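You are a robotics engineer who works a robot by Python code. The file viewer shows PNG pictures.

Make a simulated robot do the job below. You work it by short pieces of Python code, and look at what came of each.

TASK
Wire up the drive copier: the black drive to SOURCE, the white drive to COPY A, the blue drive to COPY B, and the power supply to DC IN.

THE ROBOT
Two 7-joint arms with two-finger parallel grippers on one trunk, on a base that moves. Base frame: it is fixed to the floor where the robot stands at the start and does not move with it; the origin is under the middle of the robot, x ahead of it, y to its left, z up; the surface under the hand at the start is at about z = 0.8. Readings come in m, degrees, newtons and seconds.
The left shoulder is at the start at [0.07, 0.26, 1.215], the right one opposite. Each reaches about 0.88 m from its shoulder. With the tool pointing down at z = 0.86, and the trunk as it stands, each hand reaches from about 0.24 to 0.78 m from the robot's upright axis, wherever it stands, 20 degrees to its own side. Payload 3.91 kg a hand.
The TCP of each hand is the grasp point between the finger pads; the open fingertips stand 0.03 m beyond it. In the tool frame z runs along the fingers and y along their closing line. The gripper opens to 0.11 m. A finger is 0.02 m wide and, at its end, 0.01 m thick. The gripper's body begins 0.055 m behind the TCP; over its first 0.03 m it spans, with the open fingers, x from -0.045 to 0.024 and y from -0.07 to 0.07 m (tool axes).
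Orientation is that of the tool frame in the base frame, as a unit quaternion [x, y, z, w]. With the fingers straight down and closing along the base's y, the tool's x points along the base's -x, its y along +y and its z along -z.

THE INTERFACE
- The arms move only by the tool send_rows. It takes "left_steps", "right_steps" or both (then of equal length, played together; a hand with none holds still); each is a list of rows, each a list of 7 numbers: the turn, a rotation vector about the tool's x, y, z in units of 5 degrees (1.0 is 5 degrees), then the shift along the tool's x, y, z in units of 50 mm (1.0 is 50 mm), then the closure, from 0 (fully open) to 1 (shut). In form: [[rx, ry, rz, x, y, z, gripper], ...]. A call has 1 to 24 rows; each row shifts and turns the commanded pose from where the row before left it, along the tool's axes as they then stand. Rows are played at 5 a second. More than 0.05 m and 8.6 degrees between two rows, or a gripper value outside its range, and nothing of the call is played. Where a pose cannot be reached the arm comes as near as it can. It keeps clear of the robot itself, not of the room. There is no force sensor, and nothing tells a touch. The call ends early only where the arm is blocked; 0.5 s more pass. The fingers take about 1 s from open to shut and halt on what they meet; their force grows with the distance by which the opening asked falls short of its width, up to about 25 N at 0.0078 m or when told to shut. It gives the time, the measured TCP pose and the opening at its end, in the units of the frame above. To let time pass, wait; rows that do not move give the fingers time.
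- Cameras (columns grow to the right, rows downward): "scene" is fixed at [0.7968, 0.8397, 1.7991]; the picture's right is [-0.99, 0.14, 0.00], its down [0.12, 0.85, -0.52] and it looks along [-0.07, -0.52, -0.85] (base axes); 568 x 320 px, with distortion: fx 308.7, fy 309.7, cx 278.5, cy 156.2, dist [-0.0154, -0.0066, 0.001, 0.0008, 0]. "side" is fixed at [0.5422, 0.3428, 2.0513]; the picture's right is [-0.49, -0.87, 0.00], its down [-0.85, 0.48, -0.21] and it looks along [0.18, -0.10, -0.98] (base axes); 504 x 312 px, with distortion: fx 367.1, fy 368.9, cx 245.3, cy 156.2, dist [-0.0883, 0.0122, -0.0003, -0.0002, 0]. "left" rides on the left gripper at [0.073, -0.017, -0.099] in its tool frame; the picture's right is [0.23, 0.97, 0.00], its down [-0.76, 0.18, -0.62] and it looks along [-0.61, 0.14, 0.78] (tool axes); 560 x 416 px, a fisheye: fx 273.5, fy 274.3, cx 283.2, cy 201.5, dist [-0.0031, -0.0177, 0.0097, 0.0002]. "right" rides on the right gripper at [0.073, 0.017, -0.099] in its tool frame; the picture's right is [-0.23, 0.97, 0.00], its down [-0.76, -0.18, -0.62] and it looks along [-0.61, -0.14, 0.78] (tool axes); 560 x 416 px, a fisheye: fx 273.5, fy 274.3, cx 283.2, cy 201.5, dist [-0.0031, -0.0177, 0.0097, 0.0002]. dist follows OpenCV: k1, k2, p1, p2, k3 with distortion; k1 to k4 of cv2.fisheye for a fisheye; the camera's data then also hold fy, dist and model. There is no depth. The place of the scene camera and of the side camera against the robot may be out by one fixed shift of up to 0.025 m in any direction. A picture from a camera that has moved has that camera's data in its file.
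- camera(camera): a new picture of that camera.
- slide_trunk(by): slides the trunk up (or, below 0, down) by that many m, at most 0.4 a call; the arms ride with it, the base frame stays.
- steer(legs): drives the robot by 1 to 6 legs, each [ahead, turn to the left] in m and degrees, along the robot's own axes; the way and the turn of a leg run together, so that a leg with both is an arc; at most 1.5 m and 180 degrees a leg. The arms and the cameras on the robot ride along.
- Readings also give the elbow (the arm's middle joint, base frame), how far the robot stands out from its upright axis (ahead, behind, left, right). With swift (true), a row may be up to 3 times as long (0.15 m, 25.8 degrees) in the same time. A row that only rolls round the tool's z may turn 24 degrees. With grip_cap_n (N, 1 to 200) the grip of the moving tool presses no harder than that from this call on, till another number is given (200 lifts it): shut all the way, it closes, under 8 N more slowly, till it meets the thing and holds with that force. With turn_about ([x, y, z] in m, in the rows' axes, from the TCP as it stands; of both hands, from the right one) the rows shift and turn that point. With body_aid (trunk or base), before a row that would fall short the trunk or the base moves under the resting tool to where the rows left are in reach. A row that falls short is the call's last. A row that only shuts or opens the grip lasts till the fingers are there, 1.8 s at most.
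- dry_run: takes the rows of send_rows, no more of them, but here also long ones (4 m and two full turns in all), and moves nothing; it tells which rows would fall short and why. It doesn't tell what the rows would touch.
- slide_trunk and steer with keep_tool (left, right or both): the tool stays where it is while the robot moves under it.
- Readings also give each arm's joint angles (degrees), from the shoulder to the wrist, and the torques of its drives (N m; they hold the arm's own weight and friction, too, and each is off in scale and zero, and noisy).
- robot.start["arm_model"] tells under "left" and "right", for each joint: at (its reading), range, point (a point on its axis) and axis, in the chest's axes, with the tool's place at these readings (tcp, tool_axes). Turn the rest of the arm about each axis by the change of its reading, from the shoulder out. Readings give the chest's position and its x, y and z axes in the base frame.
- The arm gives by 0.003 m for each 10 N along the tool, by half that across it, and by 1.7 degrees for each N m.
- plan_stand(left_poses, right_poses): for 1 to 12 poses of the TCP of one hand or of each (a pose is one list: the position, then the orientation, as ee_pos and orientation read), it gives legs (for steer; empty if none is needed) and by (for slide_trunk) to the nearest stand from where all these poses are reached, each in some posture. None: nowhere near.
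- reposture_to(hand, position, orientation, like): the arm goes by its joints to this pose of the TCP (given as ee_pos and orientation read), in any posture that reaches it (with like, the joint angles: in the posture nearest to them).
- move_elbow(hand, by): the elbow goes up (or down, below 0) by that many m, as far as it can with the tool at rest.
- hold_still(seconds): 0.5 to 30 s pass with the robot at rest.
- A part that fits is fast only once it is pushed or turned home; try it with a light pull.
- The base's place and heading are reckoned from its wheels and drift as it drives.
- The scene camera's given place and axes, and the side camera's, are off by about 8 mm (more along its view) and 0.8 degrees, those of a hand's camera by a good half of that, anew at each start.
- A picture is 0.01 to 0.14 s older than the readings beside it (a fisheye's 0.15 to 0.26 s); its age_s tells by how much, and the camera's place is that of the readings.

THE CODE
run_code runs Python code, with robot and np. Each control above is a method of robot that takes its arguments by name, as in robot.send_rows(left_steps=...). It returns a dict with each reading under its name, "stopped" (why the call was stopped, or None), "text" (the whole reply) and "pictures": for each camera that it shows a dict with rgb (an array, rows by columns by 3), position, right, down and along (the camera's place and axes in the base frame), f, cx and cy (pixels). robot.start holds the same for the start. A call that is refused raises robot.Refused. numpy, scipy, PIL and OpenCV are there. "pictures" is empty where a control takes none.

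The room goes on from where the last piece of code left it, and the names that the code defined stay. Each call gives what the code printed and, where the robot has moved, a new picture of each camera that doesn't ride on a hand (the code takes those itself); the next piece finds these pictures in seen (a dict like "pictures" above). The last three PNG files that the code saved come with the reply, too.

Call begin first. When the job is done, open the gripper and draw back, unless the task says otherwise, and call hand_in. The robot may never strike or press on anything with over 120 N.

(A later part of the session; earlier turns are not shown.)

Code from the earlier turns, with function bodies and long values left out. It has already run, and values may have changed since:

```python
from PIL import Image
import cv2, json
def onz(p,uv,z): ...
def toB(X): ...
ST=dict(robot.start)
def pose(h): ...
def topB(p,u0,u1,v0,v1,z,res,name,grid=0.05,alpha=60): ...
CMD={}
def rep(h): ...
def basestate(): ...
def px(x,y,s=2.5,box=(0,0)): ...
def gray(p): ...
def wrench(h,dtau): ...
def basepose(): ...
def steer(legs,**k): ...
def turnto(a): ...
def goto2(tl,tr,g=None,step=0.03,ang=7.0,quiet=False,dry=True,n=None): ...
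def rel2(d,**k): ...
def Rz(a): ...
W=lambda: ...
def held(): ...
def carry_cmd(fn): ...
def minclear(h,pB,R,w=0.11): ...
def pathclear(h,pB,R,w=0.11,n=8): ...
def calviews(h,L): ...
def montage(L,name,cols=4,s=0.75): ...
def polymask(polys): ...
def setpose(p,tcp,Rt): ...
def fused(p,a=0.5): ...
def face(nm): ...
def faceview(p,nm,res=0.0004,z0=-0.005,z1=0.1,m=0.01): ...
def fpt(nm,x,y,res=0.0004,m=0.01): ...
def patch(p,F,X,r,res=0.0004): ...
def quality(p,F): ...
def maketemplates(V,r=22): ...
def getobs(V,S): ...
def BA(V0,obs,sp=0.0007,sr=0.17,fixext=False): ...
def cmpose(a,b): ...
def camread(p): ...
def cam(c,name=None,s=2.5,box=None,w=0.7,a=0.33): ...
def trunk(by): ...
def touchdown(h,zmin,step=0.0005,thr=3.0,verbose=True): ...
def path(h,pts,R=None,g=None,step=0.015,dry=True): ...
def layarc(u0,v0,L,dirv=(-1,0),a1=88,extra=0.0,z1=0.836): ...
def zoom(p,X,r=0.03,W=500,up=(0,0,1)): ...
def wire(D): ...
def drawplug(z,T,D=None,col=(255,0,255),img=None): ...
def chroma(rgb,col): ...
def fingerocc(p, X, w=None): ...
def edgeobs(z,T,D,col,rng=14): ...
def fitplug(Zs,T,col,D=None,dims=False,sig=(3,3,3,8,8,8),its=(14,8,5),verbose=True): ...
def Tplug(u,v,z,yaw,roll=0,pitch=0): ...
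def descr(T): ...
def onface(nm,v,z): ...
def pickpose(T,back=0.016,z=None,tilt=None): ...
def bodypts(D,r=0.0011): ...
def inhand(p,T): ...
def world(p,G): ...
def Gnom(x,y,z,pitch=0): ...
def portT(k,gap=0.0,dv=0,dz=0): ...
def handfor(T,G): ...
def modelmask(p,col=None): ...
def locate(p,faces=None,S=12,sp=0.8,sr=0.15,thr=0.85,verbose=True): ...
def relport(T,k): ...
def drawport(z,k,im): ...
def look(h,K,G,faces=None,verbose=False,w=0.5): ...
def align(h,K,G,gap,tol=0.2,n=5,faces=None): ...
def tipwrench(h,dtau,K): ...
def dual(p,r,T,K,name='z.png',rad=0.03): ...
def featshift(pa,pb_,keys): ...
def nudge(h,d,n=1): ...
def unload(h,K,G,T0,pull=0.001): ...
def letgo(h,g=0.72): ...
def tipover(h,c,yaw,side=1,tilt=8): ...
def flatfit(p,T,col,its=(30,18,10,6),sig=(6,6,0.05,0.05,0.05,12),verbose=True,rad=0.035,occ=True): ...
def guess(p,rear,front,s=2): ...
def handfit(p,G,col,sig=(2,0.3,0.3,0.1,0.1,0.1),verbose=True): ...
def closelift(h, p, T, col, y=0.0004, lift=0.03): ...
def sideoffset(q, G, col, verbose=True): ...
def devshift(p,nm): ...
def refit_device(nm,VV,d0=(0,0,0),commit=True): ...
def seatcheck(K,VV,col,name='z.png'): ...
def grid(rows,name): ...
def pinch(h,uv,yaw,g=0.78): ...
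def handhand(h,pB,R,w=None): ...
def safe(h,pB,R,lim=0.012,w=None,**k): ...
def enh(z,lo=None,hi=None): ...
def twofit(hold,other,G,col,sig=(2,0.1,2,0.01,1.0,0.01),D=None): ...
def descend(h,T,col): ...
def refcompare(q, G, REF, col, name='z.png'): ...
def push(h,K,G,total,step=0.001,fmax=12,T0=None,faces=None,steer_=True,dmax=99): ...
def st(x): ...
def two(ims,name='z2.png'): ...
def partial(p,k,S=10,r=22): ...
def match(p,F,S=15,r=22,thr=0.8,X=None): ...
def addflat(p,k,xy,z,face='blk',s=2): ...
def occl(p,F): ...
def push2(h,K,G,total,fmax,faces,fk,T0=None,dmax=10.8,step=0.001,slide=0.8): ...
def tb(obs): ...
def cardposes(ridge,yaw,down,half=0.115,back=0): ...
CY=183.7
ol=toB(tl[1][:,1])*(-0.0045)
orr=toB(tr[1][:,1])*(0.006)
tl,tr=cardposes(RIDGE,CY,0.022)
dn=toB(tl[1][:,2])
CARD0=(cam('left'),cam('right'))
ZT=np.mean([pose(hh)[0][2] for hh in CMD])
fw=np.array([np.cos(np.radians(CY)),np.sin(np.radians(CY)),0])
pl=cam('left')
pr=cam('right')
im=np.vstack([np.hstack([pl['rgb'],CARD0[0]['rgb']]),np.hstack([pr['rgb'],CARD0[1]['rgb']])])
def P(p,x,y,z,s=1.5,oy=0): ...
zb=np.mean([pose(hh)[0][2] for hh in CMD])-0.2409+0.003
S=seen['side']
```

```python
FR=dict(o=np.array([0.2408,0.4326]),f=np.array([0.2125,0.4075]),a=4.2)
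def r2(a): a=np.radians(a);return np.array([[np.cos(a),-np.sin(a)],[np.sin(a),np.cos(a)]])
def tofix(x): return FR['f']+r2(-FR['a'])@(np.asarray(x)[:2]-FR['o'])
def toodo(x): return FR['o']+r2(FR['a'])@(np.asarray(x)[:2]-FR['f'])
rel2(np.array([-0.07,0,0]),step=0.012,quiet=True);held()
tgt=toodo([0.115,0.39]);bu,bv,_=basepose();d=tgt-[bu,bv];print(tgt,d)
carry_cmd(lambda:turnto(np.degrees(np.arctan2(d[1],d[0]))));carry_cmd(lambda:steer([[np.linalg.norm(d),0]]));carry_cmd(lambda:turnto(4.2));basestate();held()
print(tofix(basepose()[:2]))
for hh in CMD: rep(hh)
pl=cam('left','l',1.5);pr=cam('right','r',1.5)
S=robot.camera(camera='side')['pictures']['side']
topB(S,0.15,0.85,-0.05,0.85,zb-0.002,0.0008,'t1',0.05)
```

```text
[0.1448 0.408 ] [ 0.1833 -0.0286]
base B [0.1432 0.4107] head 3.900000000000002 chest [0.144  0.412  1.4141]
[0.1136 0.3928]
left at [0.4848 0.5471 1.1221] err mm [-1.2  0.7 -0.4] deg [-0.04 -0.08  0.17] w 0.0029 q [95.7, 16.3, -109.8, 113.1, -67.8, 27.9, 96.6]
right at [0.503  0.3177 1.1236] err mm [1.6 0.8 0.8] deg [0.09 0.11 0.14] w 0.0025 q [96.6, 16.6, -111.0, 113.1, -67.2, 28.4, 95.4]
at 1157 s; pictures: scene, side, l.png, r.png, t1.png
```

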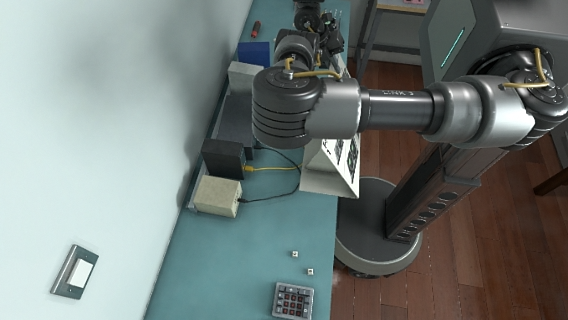

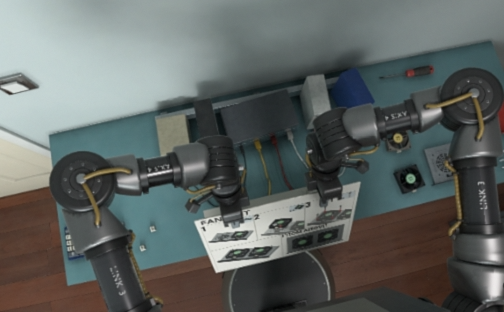

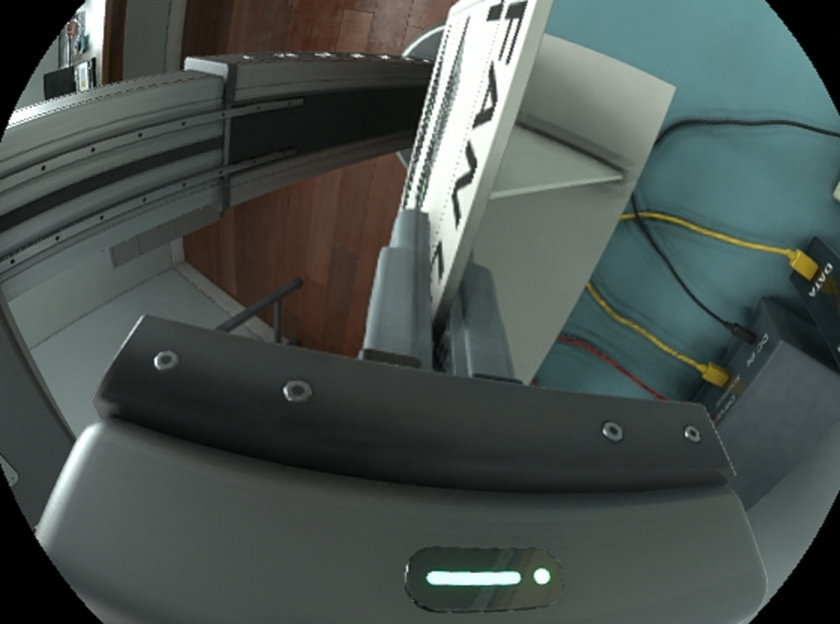

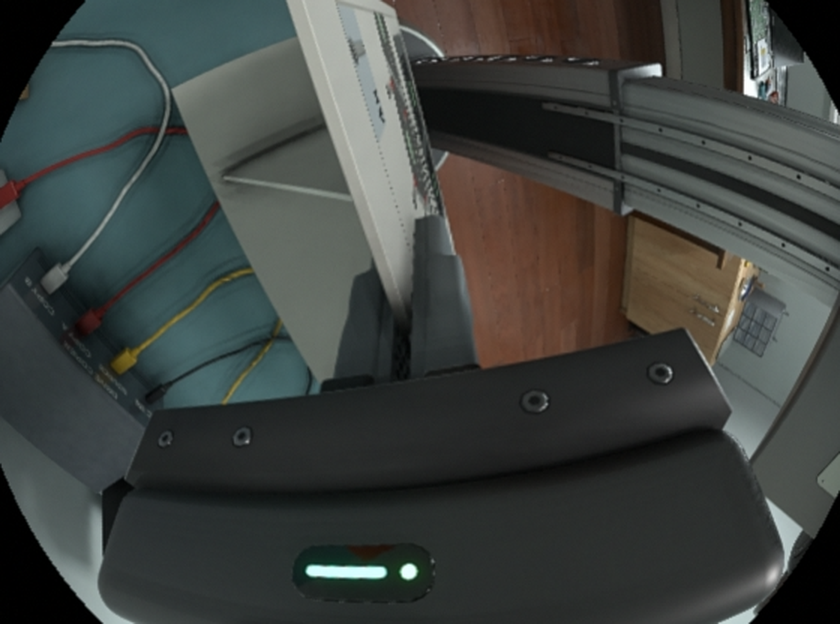

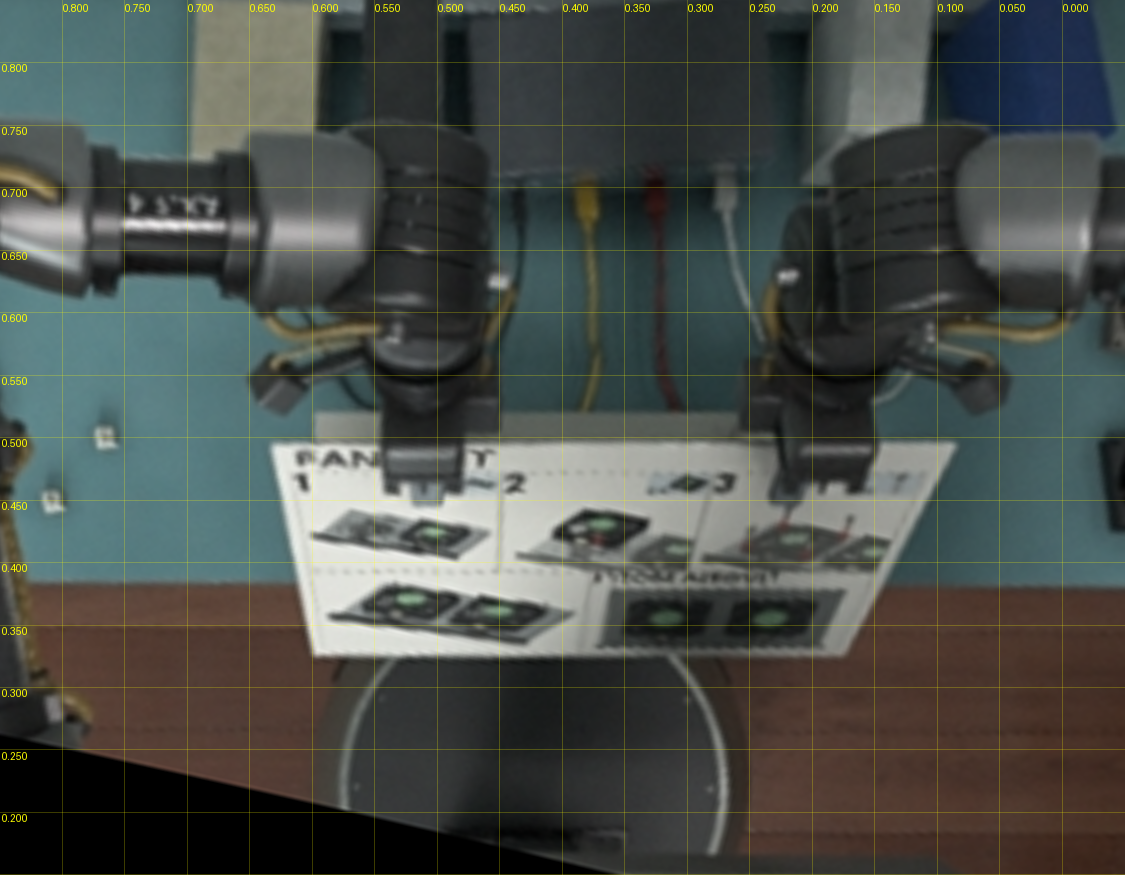

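```python
eu=np.r_[r2(4.2)@[1,0],0];ev=np.r_[r2(4.2)@[0,1],0];ez=np.array([0,0,1.])
rel2(-0.029*eu+0.035*ev,step=0.01,quiet=True)
rel2(ez*(1.061-CMD['left'][0][2]),step=0.01);held()
def views(name='z.png'):
    global pl,pr
    pl=cam('left');pr=cam('right')
    Image.fromarray(np.hstack([pr['rgb'],pl['rgb']])).resize((1680,624),Image.BICUBIC).save(name)
views()
S=robot.camera(camera='side')['pictures']['side']
topB(S,0.25,0.85,-0.05,0.85,0.821,0.0008,'t1',0.05)
```

```text
left at [0.4547 0.5778 1.0618] err mm [ 0.2 -1.4  0.8] deg [0.18 0.04 0.11] w 0.0029 q [88.1, 20.6, -113.4, 116.3, -66.7, 17.9, 94.4]
right at [0.4712 0.3478 1.0617] err mm [ 1.2 -1.9  0.4] deg [ 0.27 -0.02  0.09] w 0.0025 q [87.9, 11.0, -112.2, 110.6, -65.0, 19.9, 98.3]
at 1162 s; pictures: scene, side, z.png, t1.png
```

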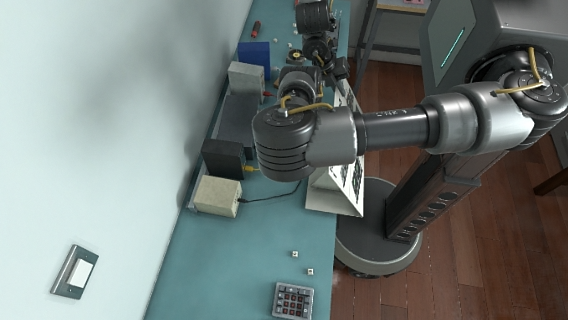

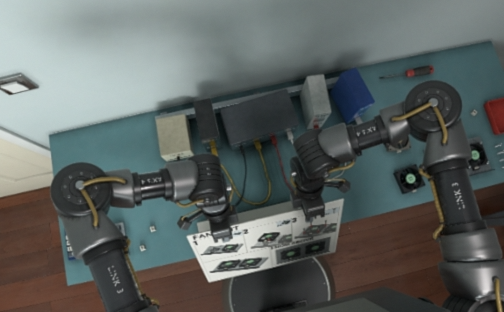

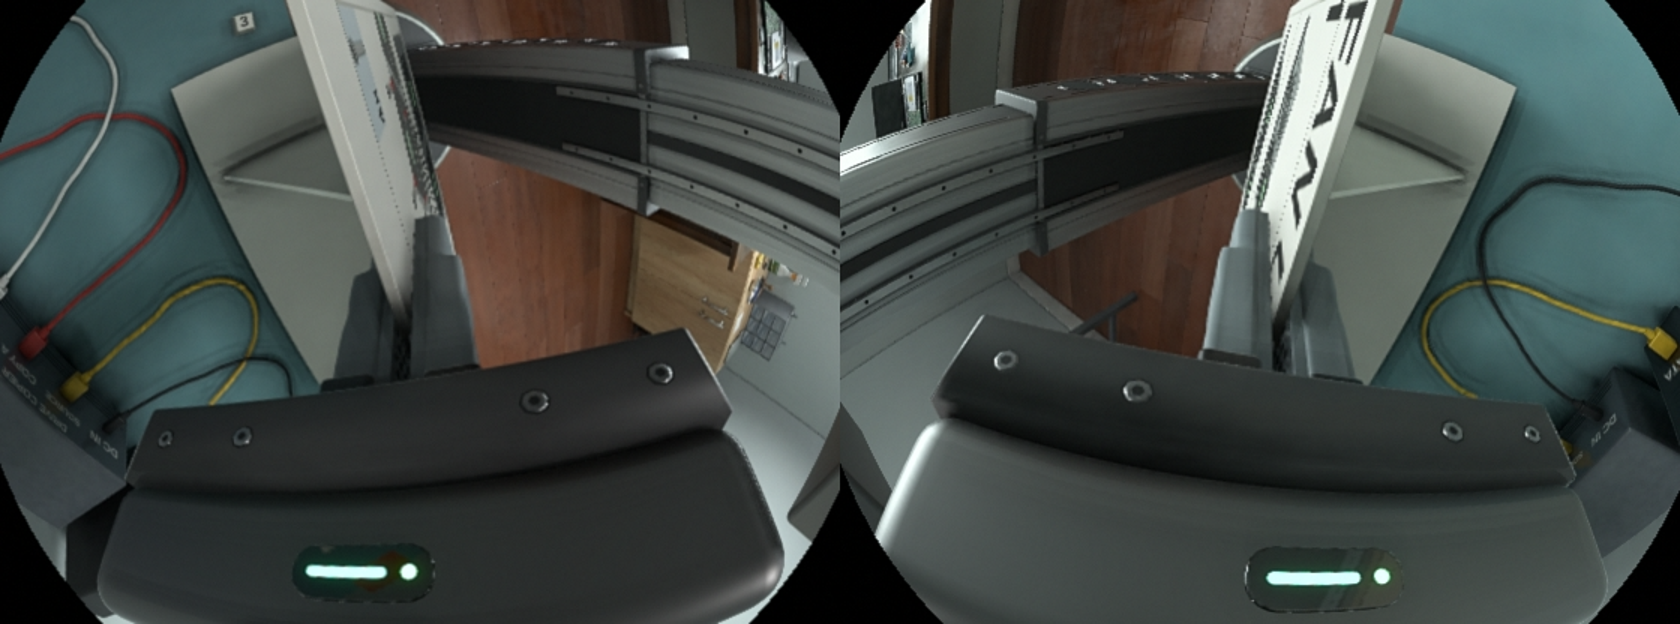

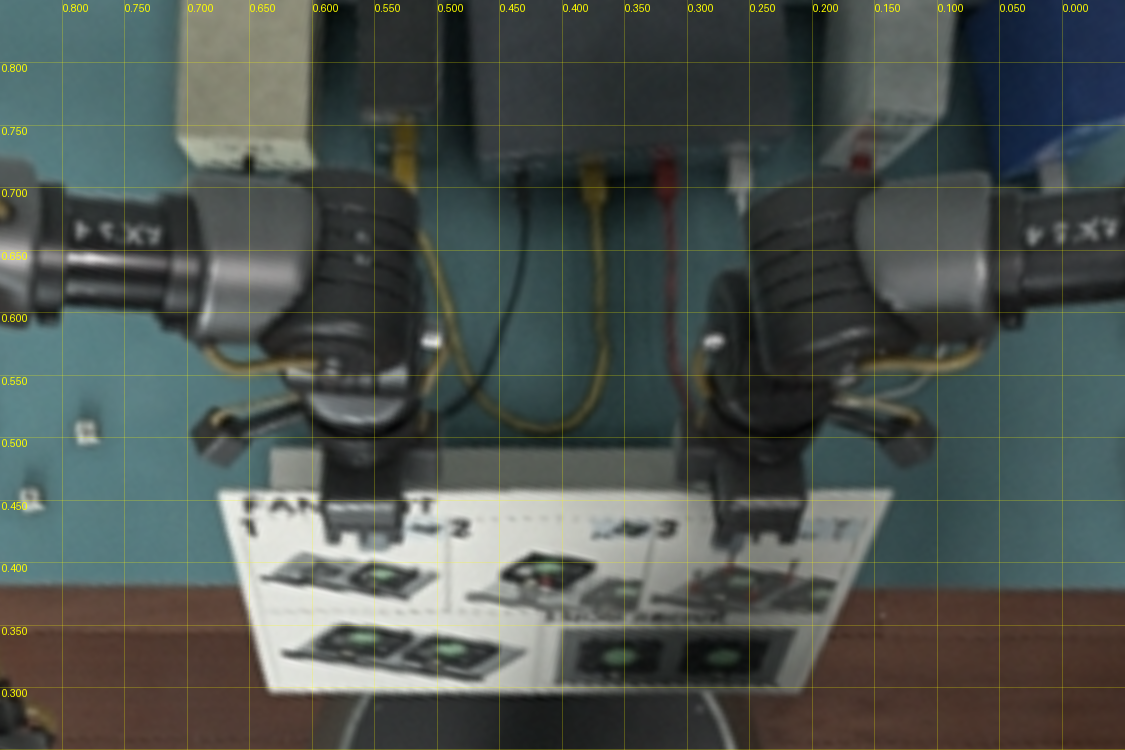

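```python
def tq(): return {hh:np.array(ST[hh+'_joint torques']) for hh in CMD}
def forces(T0): return [wrench(hh,tq()[hh]-T0[hh]).round(1) for hh in('left','right')]
rel2(ez*(1.048-CMD['left'][0][2]),step=0.006,quiet=True)
rel2(-ez*0.001,quiet=True,dry=False);TA=tq()
rel2(-ez*0.001,quiet=True,dry=False);TB=tq();TQ0={hh:(TA[hh]+TB[hh])/2 for hh in CMD}
for i in range(9):
    rel2(-ez*0.001,quiet=True,dry=False);F=forces(TQ0)
    print('%.4f'%CMD['left'][0][2],[round(pose(hh)[0][2],4) for hh in CMD],F,W())
    if F[0][2]+F[1][2]<-5: break
views()
```

```text
1.0450 [np.float64(1.0446), np.float64(1.0446)] [array([ 0.1, -0.2, -0.2]), array([-0.2,  0.4,  0. ])] (0.0029, 0.0025)
1.0440 [np.float64(1.0435), np.float64(1.045)] [array([ 0.3, -0.4, -0.3]), array([-1. , -0.3,  0.1])] (0.0029, 0.0025)
1.0430 [np.float64(1.0424), np.float64(1.0433)] [array([-0.1, -0.4, -0.5]), array([-0.1,  0.2,  1.3])] (0.0029, 0.0025)
1.0420 [np.float64(1.0411), np.float64(1.0425)] [array([ 0.4, -0.5,  0.5]), array([-1.1,  0.2, -2.1])] (0.0029, 0.0025)
1.0410 [np.float64(1.0415), np.float64(1.0424)] [array([-0.2, -0.5, -5.3]), array([-0.3,  0.2, -1.8])] (0.0029, 0.0025)
at 1168 s; pictures: scene, side, z.png
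```

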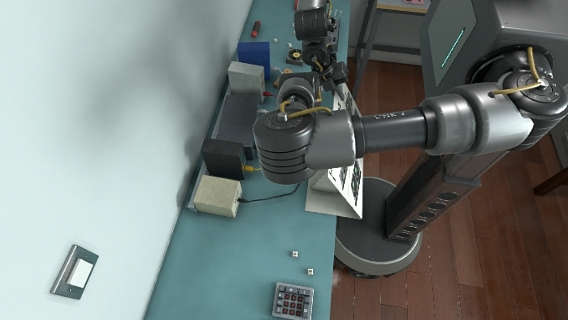

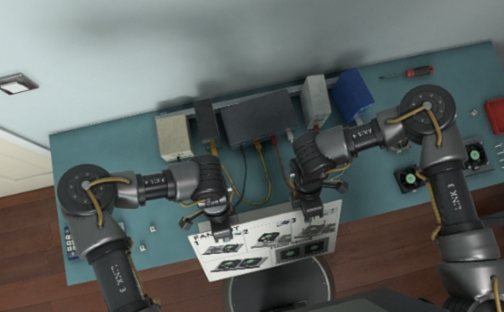

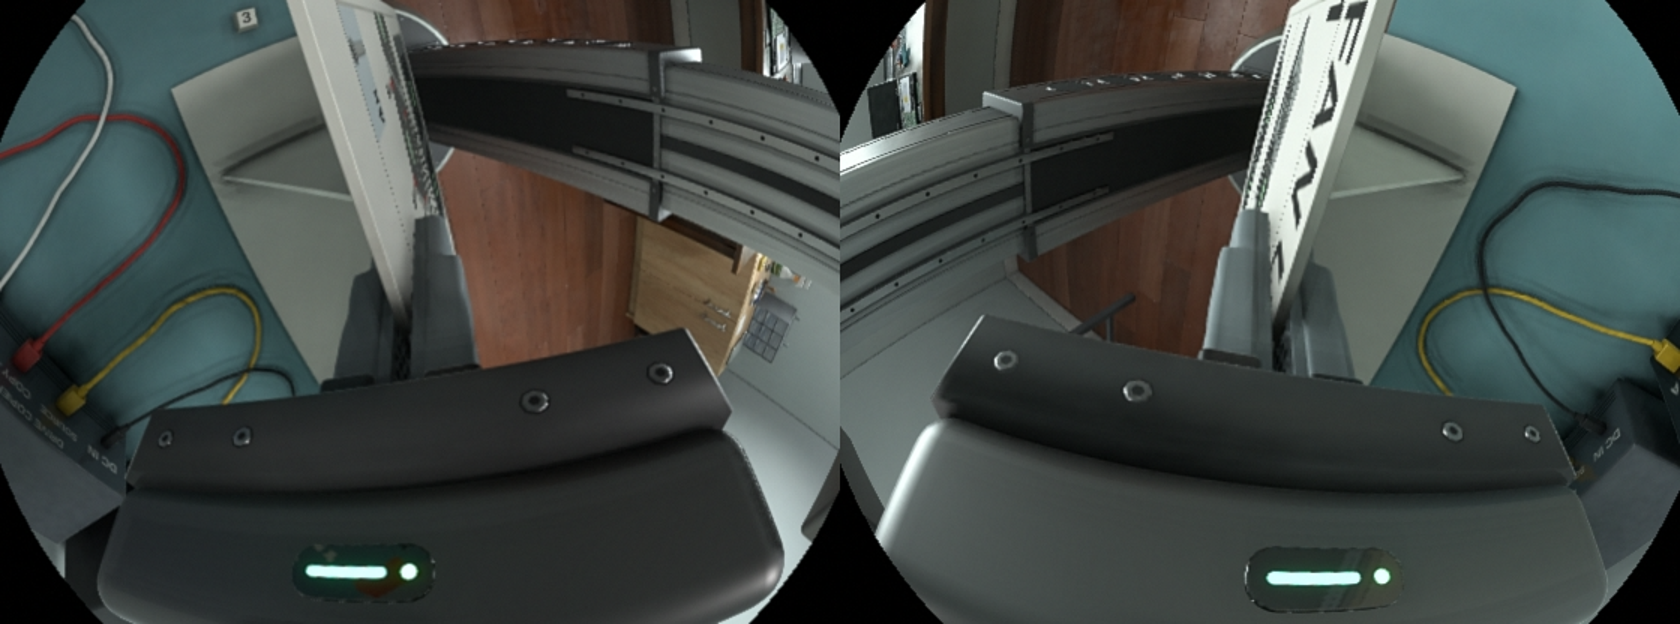

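```python
rel2(ez*0.0013,quiet=True,dry=False)
SL=0
def slide(d,dv=0):
    global SL
    rel2(eu*d+ev*dv,step=0.004,quiet=True);SL+=d;held()
    print('slid %.3f'%SL,[(toB(pose(hh)[0]-CMD[hh][0])*1e3).round(1) for hh in CMD],[round(pose(hh)[0][2],4) for hh in CMD],W())
slide(0.025);slide(0.025)
views()
S=robot.camera(camera='side')['pictures']['side']
topB(S,0.25,0.85,-0.05,0.85,0.803,0.0008,'t1',0.05)
```

```text
slid 0.025 [array([-0.5,  0.3, -0.1]), array([1. , 0.4, 0.7])] [np.float64(1.0422), np.float64(1.0434)] (0.0029, 0.0025)
slid 0.050 [array([-2.2, -1.3, -1. ]), array([ 0.3, -1.3,  0.3])] [np.float64(1.0413), np.float64(1.043)] (0.0029, 0.0025)
at 1174 s; pictures: scene, side, z.png, t1.png
```

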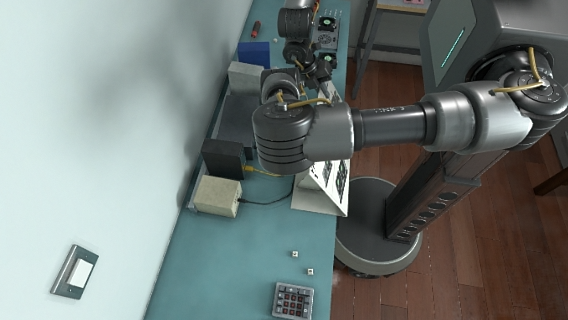

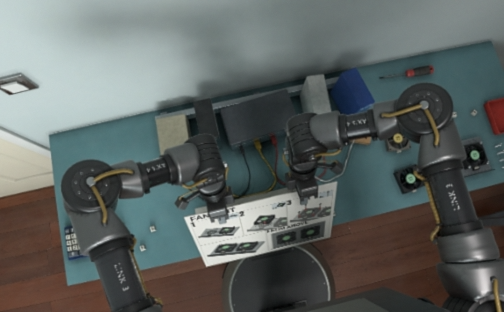

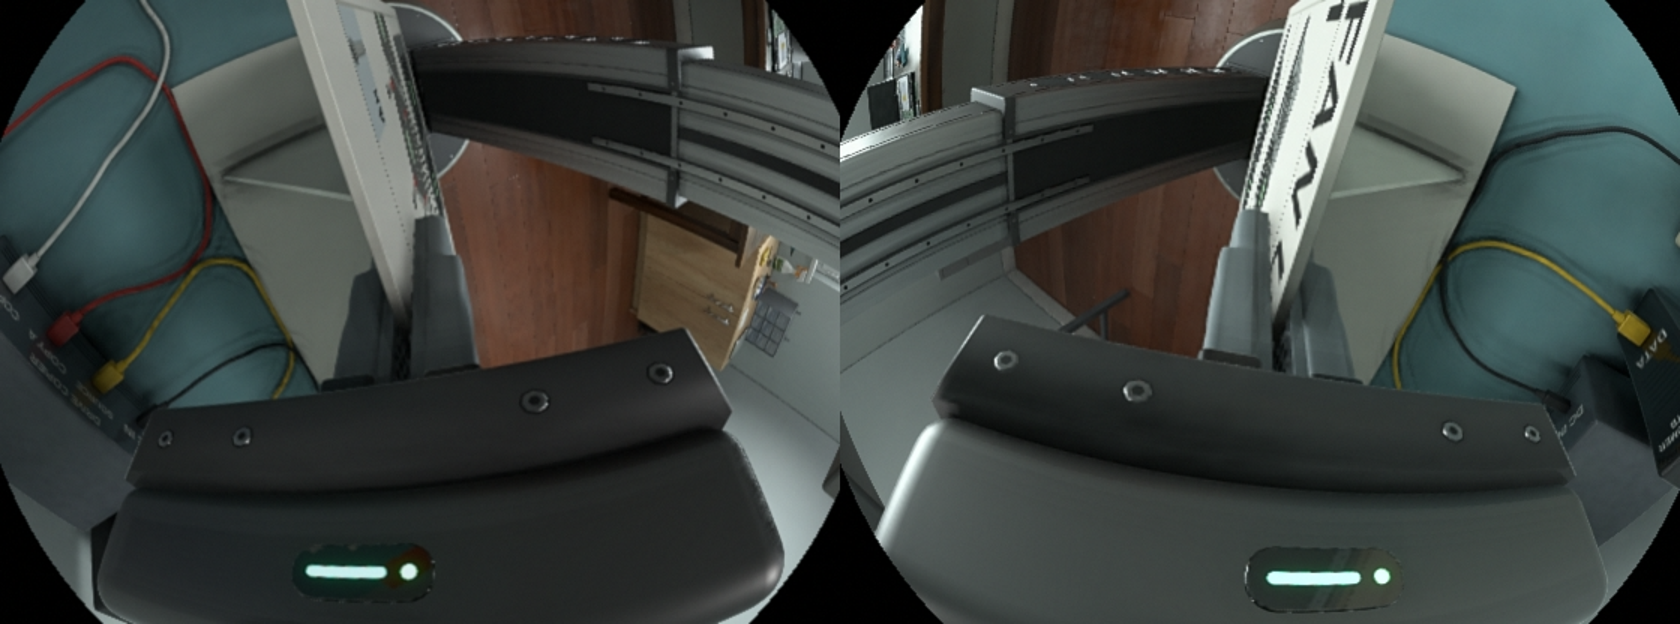

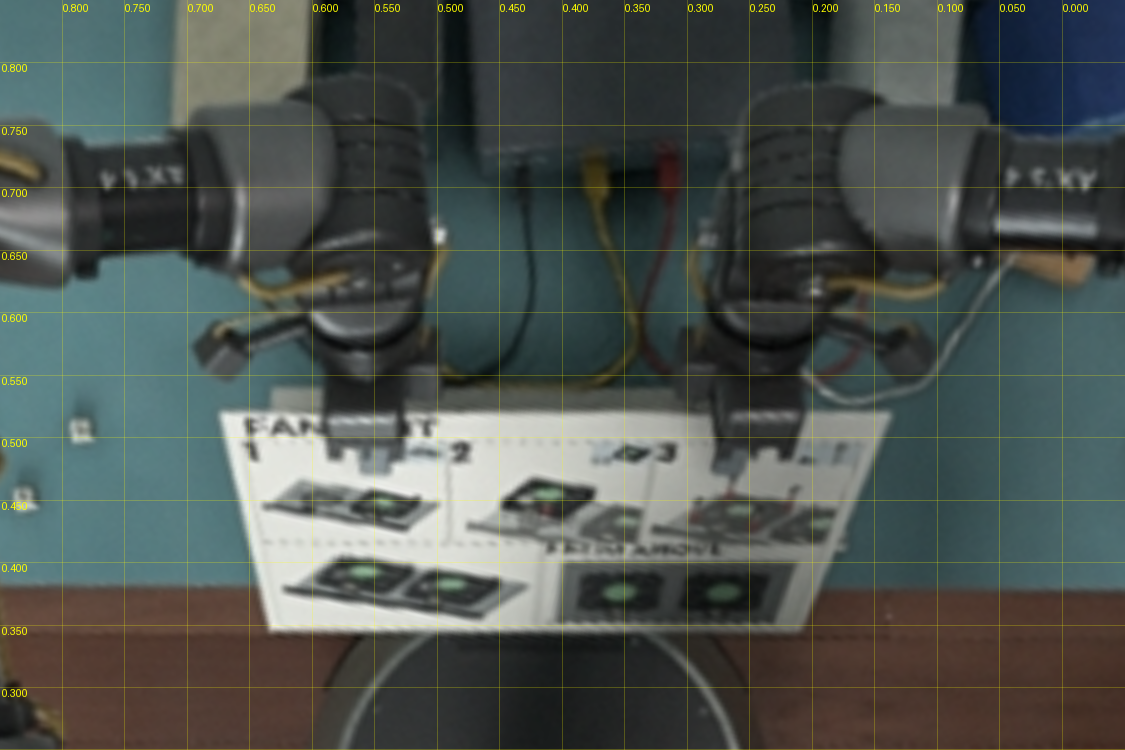

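```python
slide(0.022);slide(0.023)
views()
S=robot.camera(camera='side')['pictures']['side']
topB(S,0.25,0.85,-0.05,0.85,0.803,0.0008,'t1',0.05)
```

```text
slid 0.072 [array([-5.7, -1.3,  1.4]), array([-4.6, -0.3,  2.7])] [np.float64(1.0437), np.float64(1.0454)] (0.0031, 0.0031)
slid 0.095 [array([-5.8, -1. ,  4.5]), array([-5.6, -1.4,  4.4])] [np.float64(1.0468), np.float64(1.0471)] (0.0081, 0.0071)
at 1178 s; pictures: scene, side, z.png, t1.png
```

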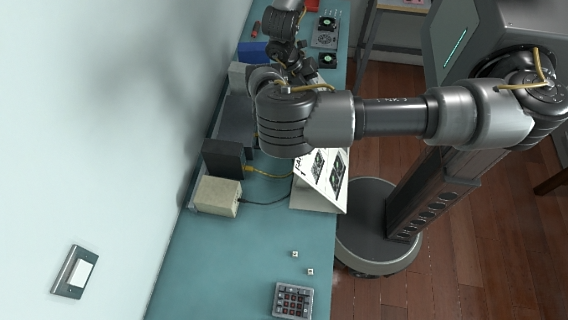

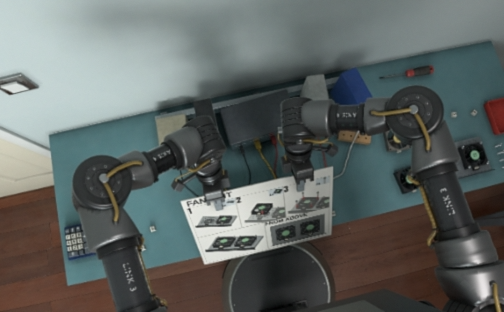

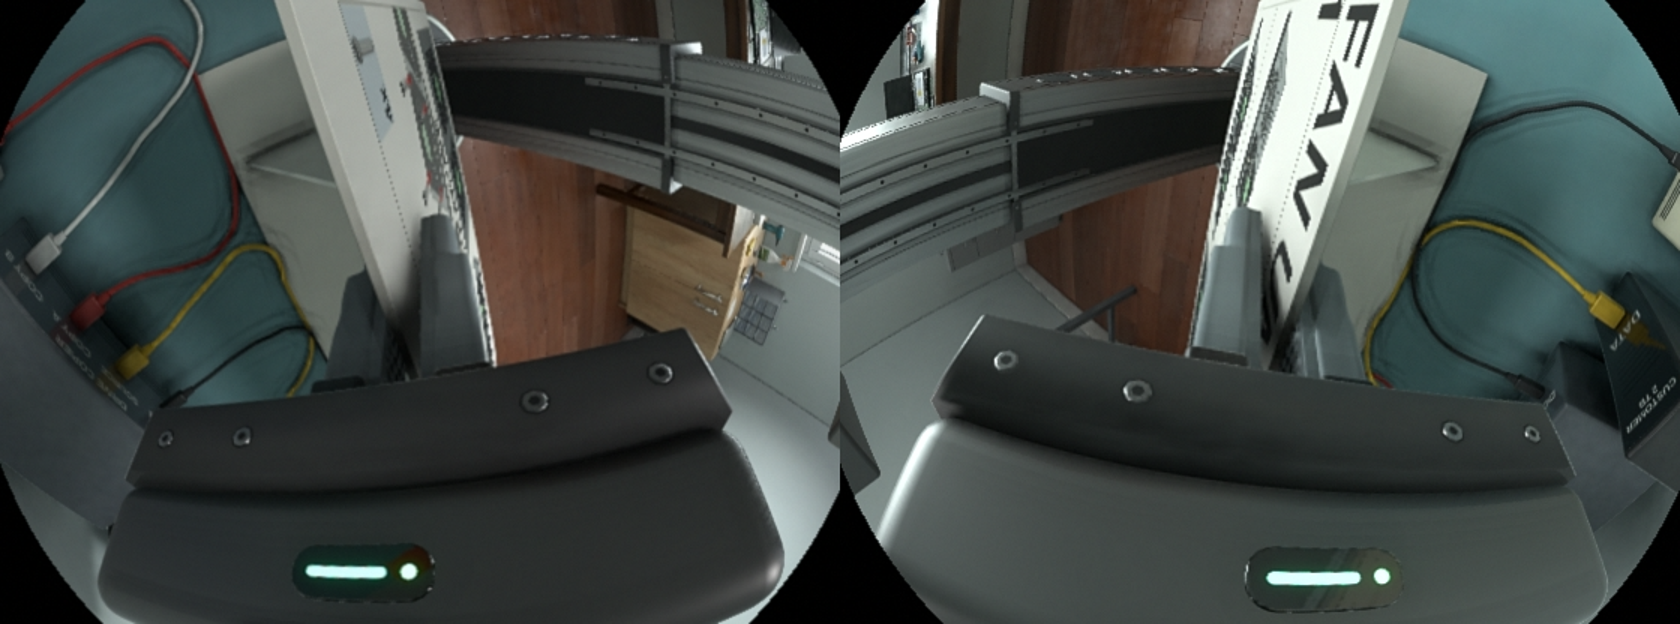

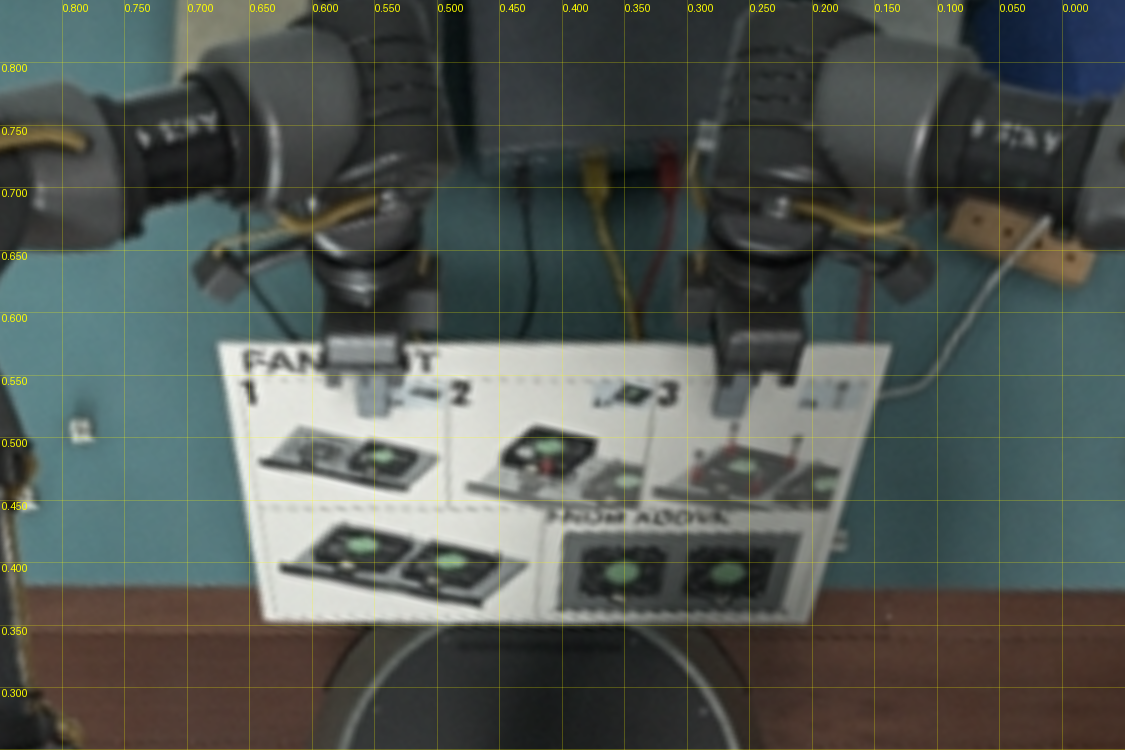

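```python
slide(-0.02);slide(-0.015)
views()
```

```text
slid 0.075 [array([-6.3, -1.3,  2.6]), array([-4.7, -0.6,  2.3])] [np.float64(1.0449), np.float64(1.045)] (0.0041, 0.0034)
slid 0.060 [array([-2.9,  0.2, -0. ]), array([-2.3, -0.6,  0.2])] [np.float64(1.0423), np.float64(1.0429)] (0.0031, 0.0028)
at 1182 s; pictures: scene, side, z.png
```

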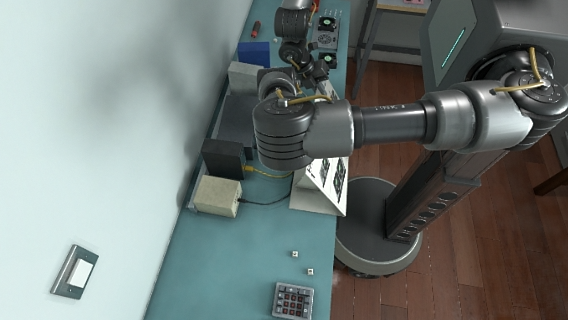

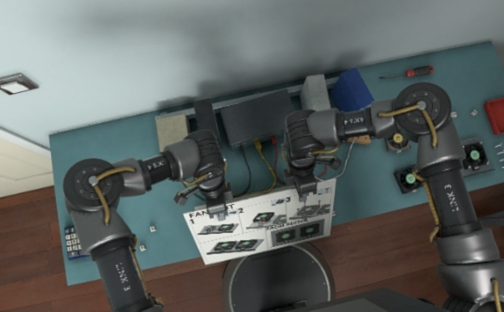

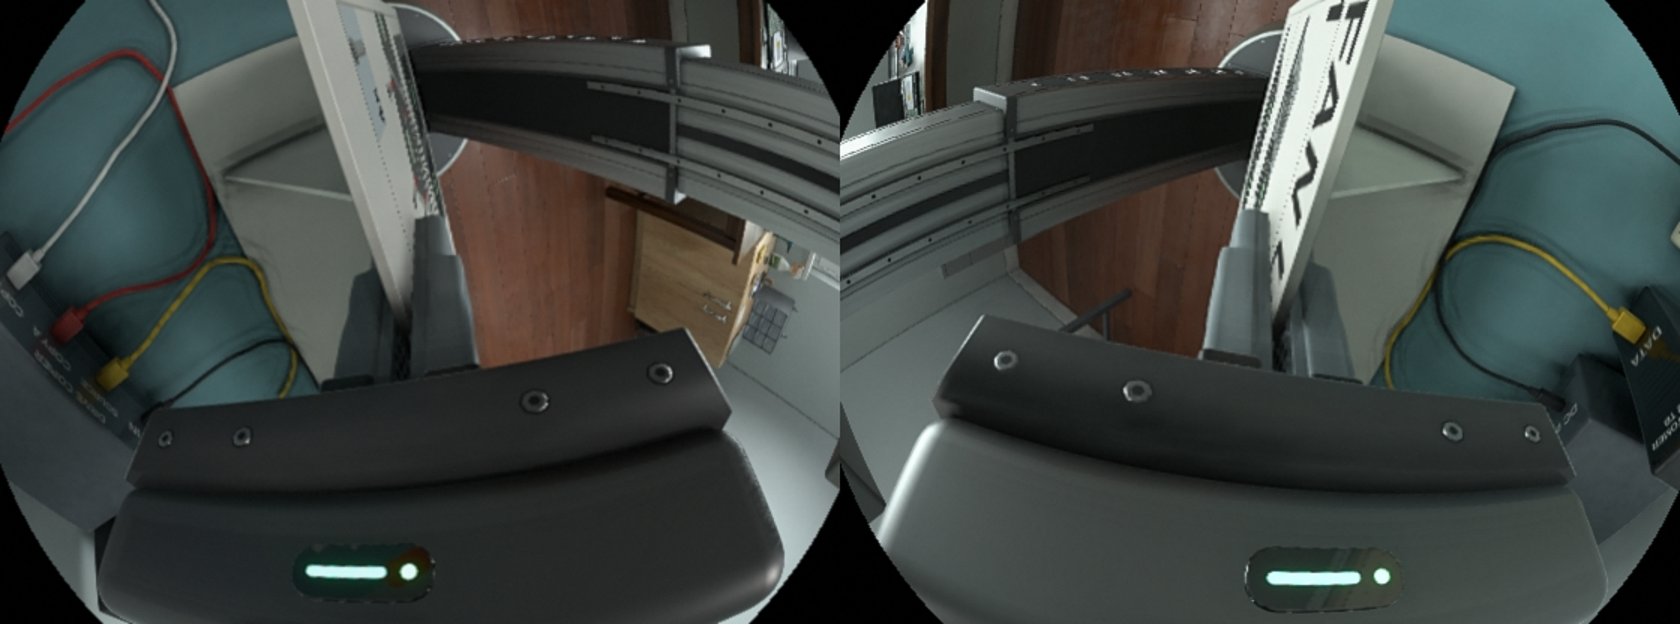

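```python
def cardshift():
    out=[]
    for hh,ref,c in(('left',CARDL,(450,59)),('right',CARDR,(115,60))):
        g=gray(cam(hh,w=0.4));x,y=c
        Tm=ref[y-9:y+10,x-9:x+10];cc=cv2.matchTemplate(g[y-24:y+25,x-24:x+25],Tm,cv2.TM_CCOEFF_NORMED);j,i=np.unravel_index(cc.argmax(),cc.shape)
        out.append((int(i-15),int(j-15),round(float(cc.max()),2)))
    return out
slide(-0.005)
rel2(ez*0.0015,quiet=True,dry=False);print([round(pose(hh)[0][2],4) for hh in CMD],CMD['left'][0][2])
CARDL=gray(cam('left'));CARDR=gray(cam('right'))
def creep(total,step=0.005,dv=0):
    n=int(round(abs(total if total else dv)/step))
    for i in range(n):
        slide(total/n,dv/n);cs=cardshift();lag=[-(toB(pose(hh)[0]-CMD[hh][0])@eu)*1e3 for hh in CMD];print('   ',cs)
        if max(W())>0.0034 or np.mean(lag)>3.2 or (abs(cs[0][0])+abs(cs[1][0]))>4: print('STUCK');return False
    return True
creep(0.035)
views()
```

```text
slid 0.055 [array([-1.2, -1.5, -1.1]), array([ 1.5, -0.8,  0.9])] [np.float64(1.0412), np.float64(1.0436)] (0.0031, 0.0028)
[np.float64(1.0433), np.float64(1.0445)] 1.043800000000001
slid 0.060 [array([-0.7, -2.6, -1.2]), array([ 0.1, -1.2, -1.5])] [np.float64(1.0426), np.float64(1.0427)] (0.0031, 0.0028)
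Traceback (most recent call last):
  File "code178", line 4, in cardshift
    g=gray(cam(hh,w=0.4));x,y=c
           ~~~^^^^^^^^^^
  File "code54", line 6, in cam
    p=_cam0(c,None,0,None,w)
  File "code18", line 3, in cam
    if w: wait(w)
          ~~~~^^^
  File "code17", line 2, in wait
    def wait(t=0.5): return upd(robot.hold_still(seconds=t))
                                ~~~~~~~~~~~~~~~~^^^^^^^^^^^
Refused: 0.4 is not a number from 0.5 to 30
at 1187 s; pictures: scene, side
```

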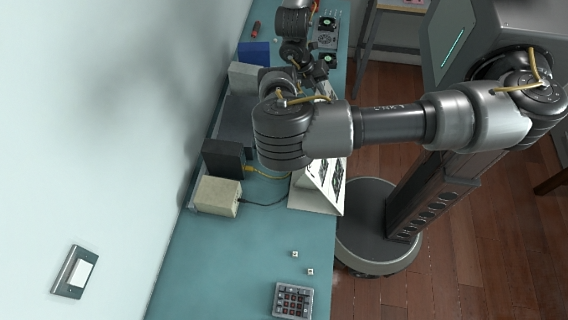

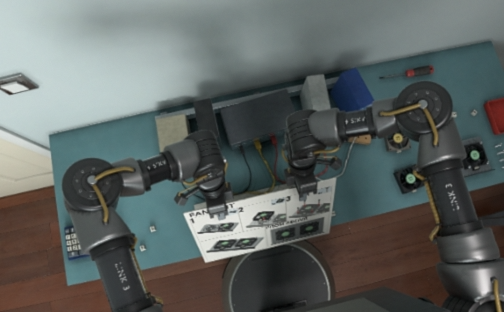

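```python
def cardshift():
    out=[]
    for hh,ref,c,w in(('left',CARDL,(450,59),0.5),('right',CARDR,(115,60),0)):
        g=gray(cam(hh,w=w));x,y=c
        Tm=ref[y-9:y+10,x-9:x+10];cc=cv2.matchTemplate(g[y-24:y+25,x-24:x+25],Tm,cv2.TM_CCOEFF_NORMED);j,i=np.unravel_index(cc.argmax(),cc.shape)
        out.append((int(i-15),int(j-15),round(float(cc.max()),2)))
    return out
creep(0.035)
views()
```

```text
slid 0.065 [array([-1.6, -1.5, -0. ]), array([ 0.6, -1.7, -0.8])] [np.float64(1.0438), np.float64(1.0434)] (0.0031, 0.0028)
    [(0, 0, 0.98), (3, 5, 0.75)]
slid 0.070 [array([-2.2, -0.2, -1.5]), array([ 0.1, -0.5, -1.9])] [np.float64(1.0423), np.float64(1.0423)] (0.0031, 0.0028)
    [(0, 0, 0.98), (3, 8, 0.68)]
slid 0.075 [array([-3.3, -0.9, -1.5]), array([-1.4, -1.5, -0.1])] [np.float64(1.0423), np.float64(1.0441)] (0.0031, 0.0028)
    [(-1, 0, 0.97), (4, 8, 0.68)]
STUCK
at 1193 s; pictures: scene, side, z.png
```

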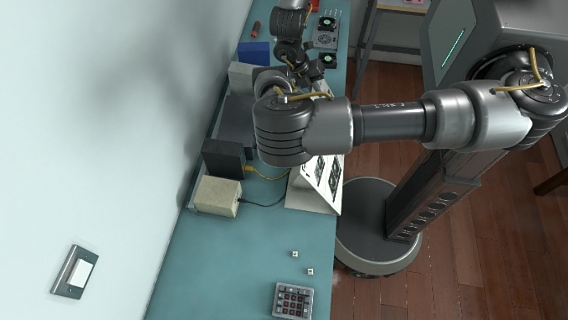

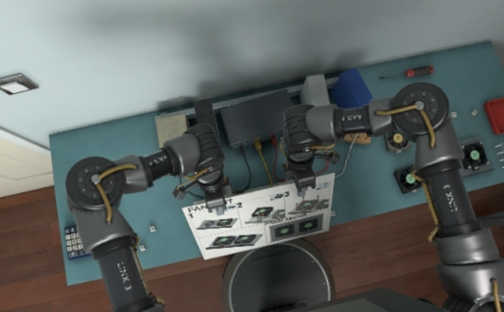

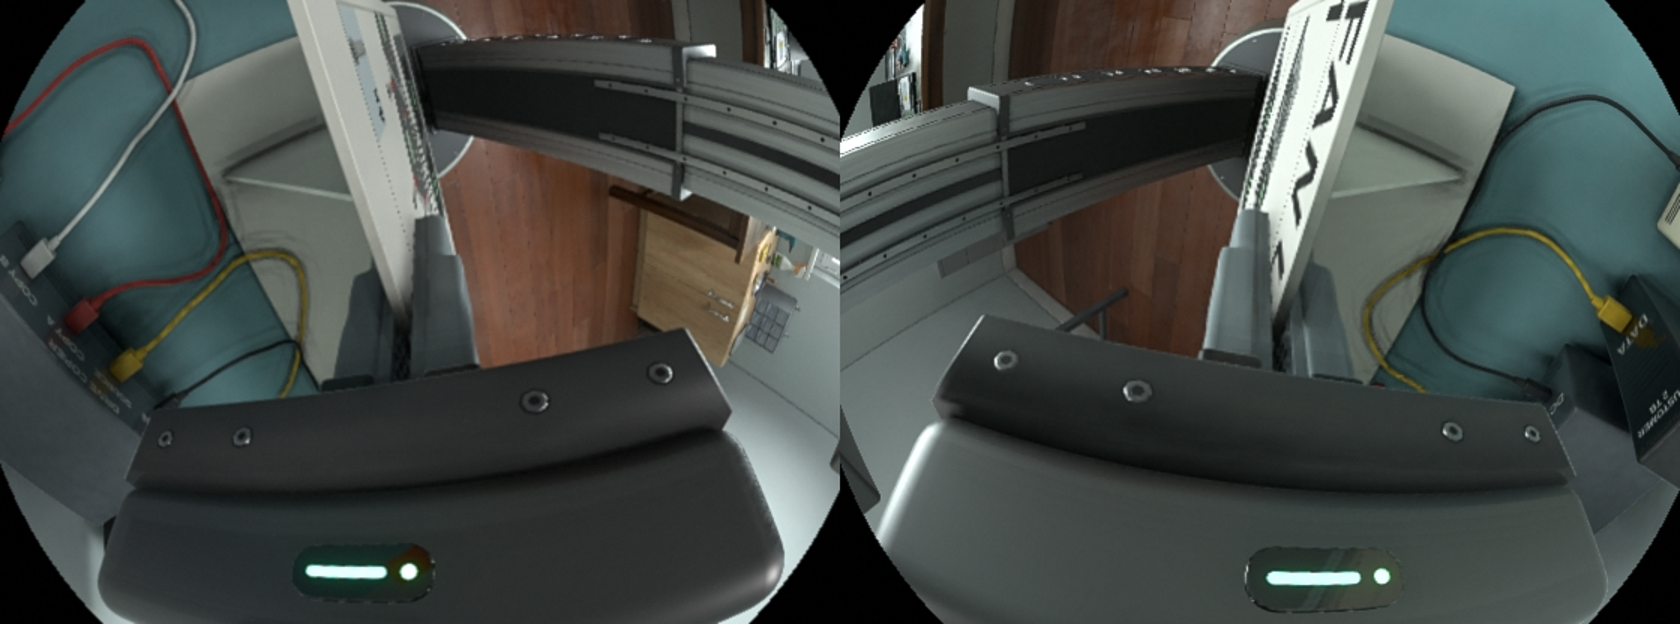

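```python
def cardshift():
    out=[]
    for hh,ref,c,w in(('left',CARDL,(410,114),0.5),('right',CARDR,(157,118),0)):
        g=gray(cam(hh,w=w));x,y=c
        Tm=ref[y-7:y+8,x-7:x+8];cc=cv2.matchTemplate(g[y-17:y+18,x-17:x+18],Tm,cv2.TM_CCOEFF_NORMED);j,i=np.unravel_index(cc.argmax(),cc.shape)
        out.append((int(i-10),int(j-10),round(float(cc.max()),2)))
    return out
print(cardshift())
rel2(ez*0.0007,quiet=True,dry=False)
creep(0.035)
views()
S=robot.camera(camera='side')['pictures']['side']
topB(S,0.25,0.85,-0.05,0.85,0.803,0.0008,'t1',0.05)
```

```text
[(0, 0, 0.98), (0, 0, 0.98)]
slid 0.080 [array([-1.6, -0.1, -0.3]), array([ 0.8, -1.5, -1.1])] [np.float64(1.0442), np.float64(1.0438)] (0.0031, 0.0028)
    [(0, 0, 0.99), (0, 0, 0.98)]
slid 0.085 [array([-0. ,  0. , -1.8]), array([ 0.4, -0.2, -2.1])] [np.float64(1.0427), np.float64(1.0428)] (0.0031, 0.0028)
    [(0, 0, 0.99), (0, 0, 0.97)]
slid 0.090 [array([-0.8, -0.2, -1.5]), array([ 1. , -1.1, -1. ])] [np.float64(1.043), np.float64(1.0439)] (0.0031, 0.0028)
    [(0, 0, 0.98), (0, 0, 0.97)]
slid 0.095 [array([-2.3, -0.6, -1. ]), array([-0.9, -1.2, -0.5])] [np.float64(1.0435), np.float64(1.0444)] (0.0031, 0.0028)
    [(0, 0, 0.97), (0, 0, 0.94)]
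slid 0.100 [array([-4.8,  0.1, -0.9]), array([-2.5, -1.4, -0.9])] [np.float64(1.0436), np.float64(1.044)] (0.0031, 0.0028)
    [(-2, -1, 0.9), (0, -1, 0.93)]
STUCK
at 1201 s; pictures: scene, side, z.png, t1.png
```

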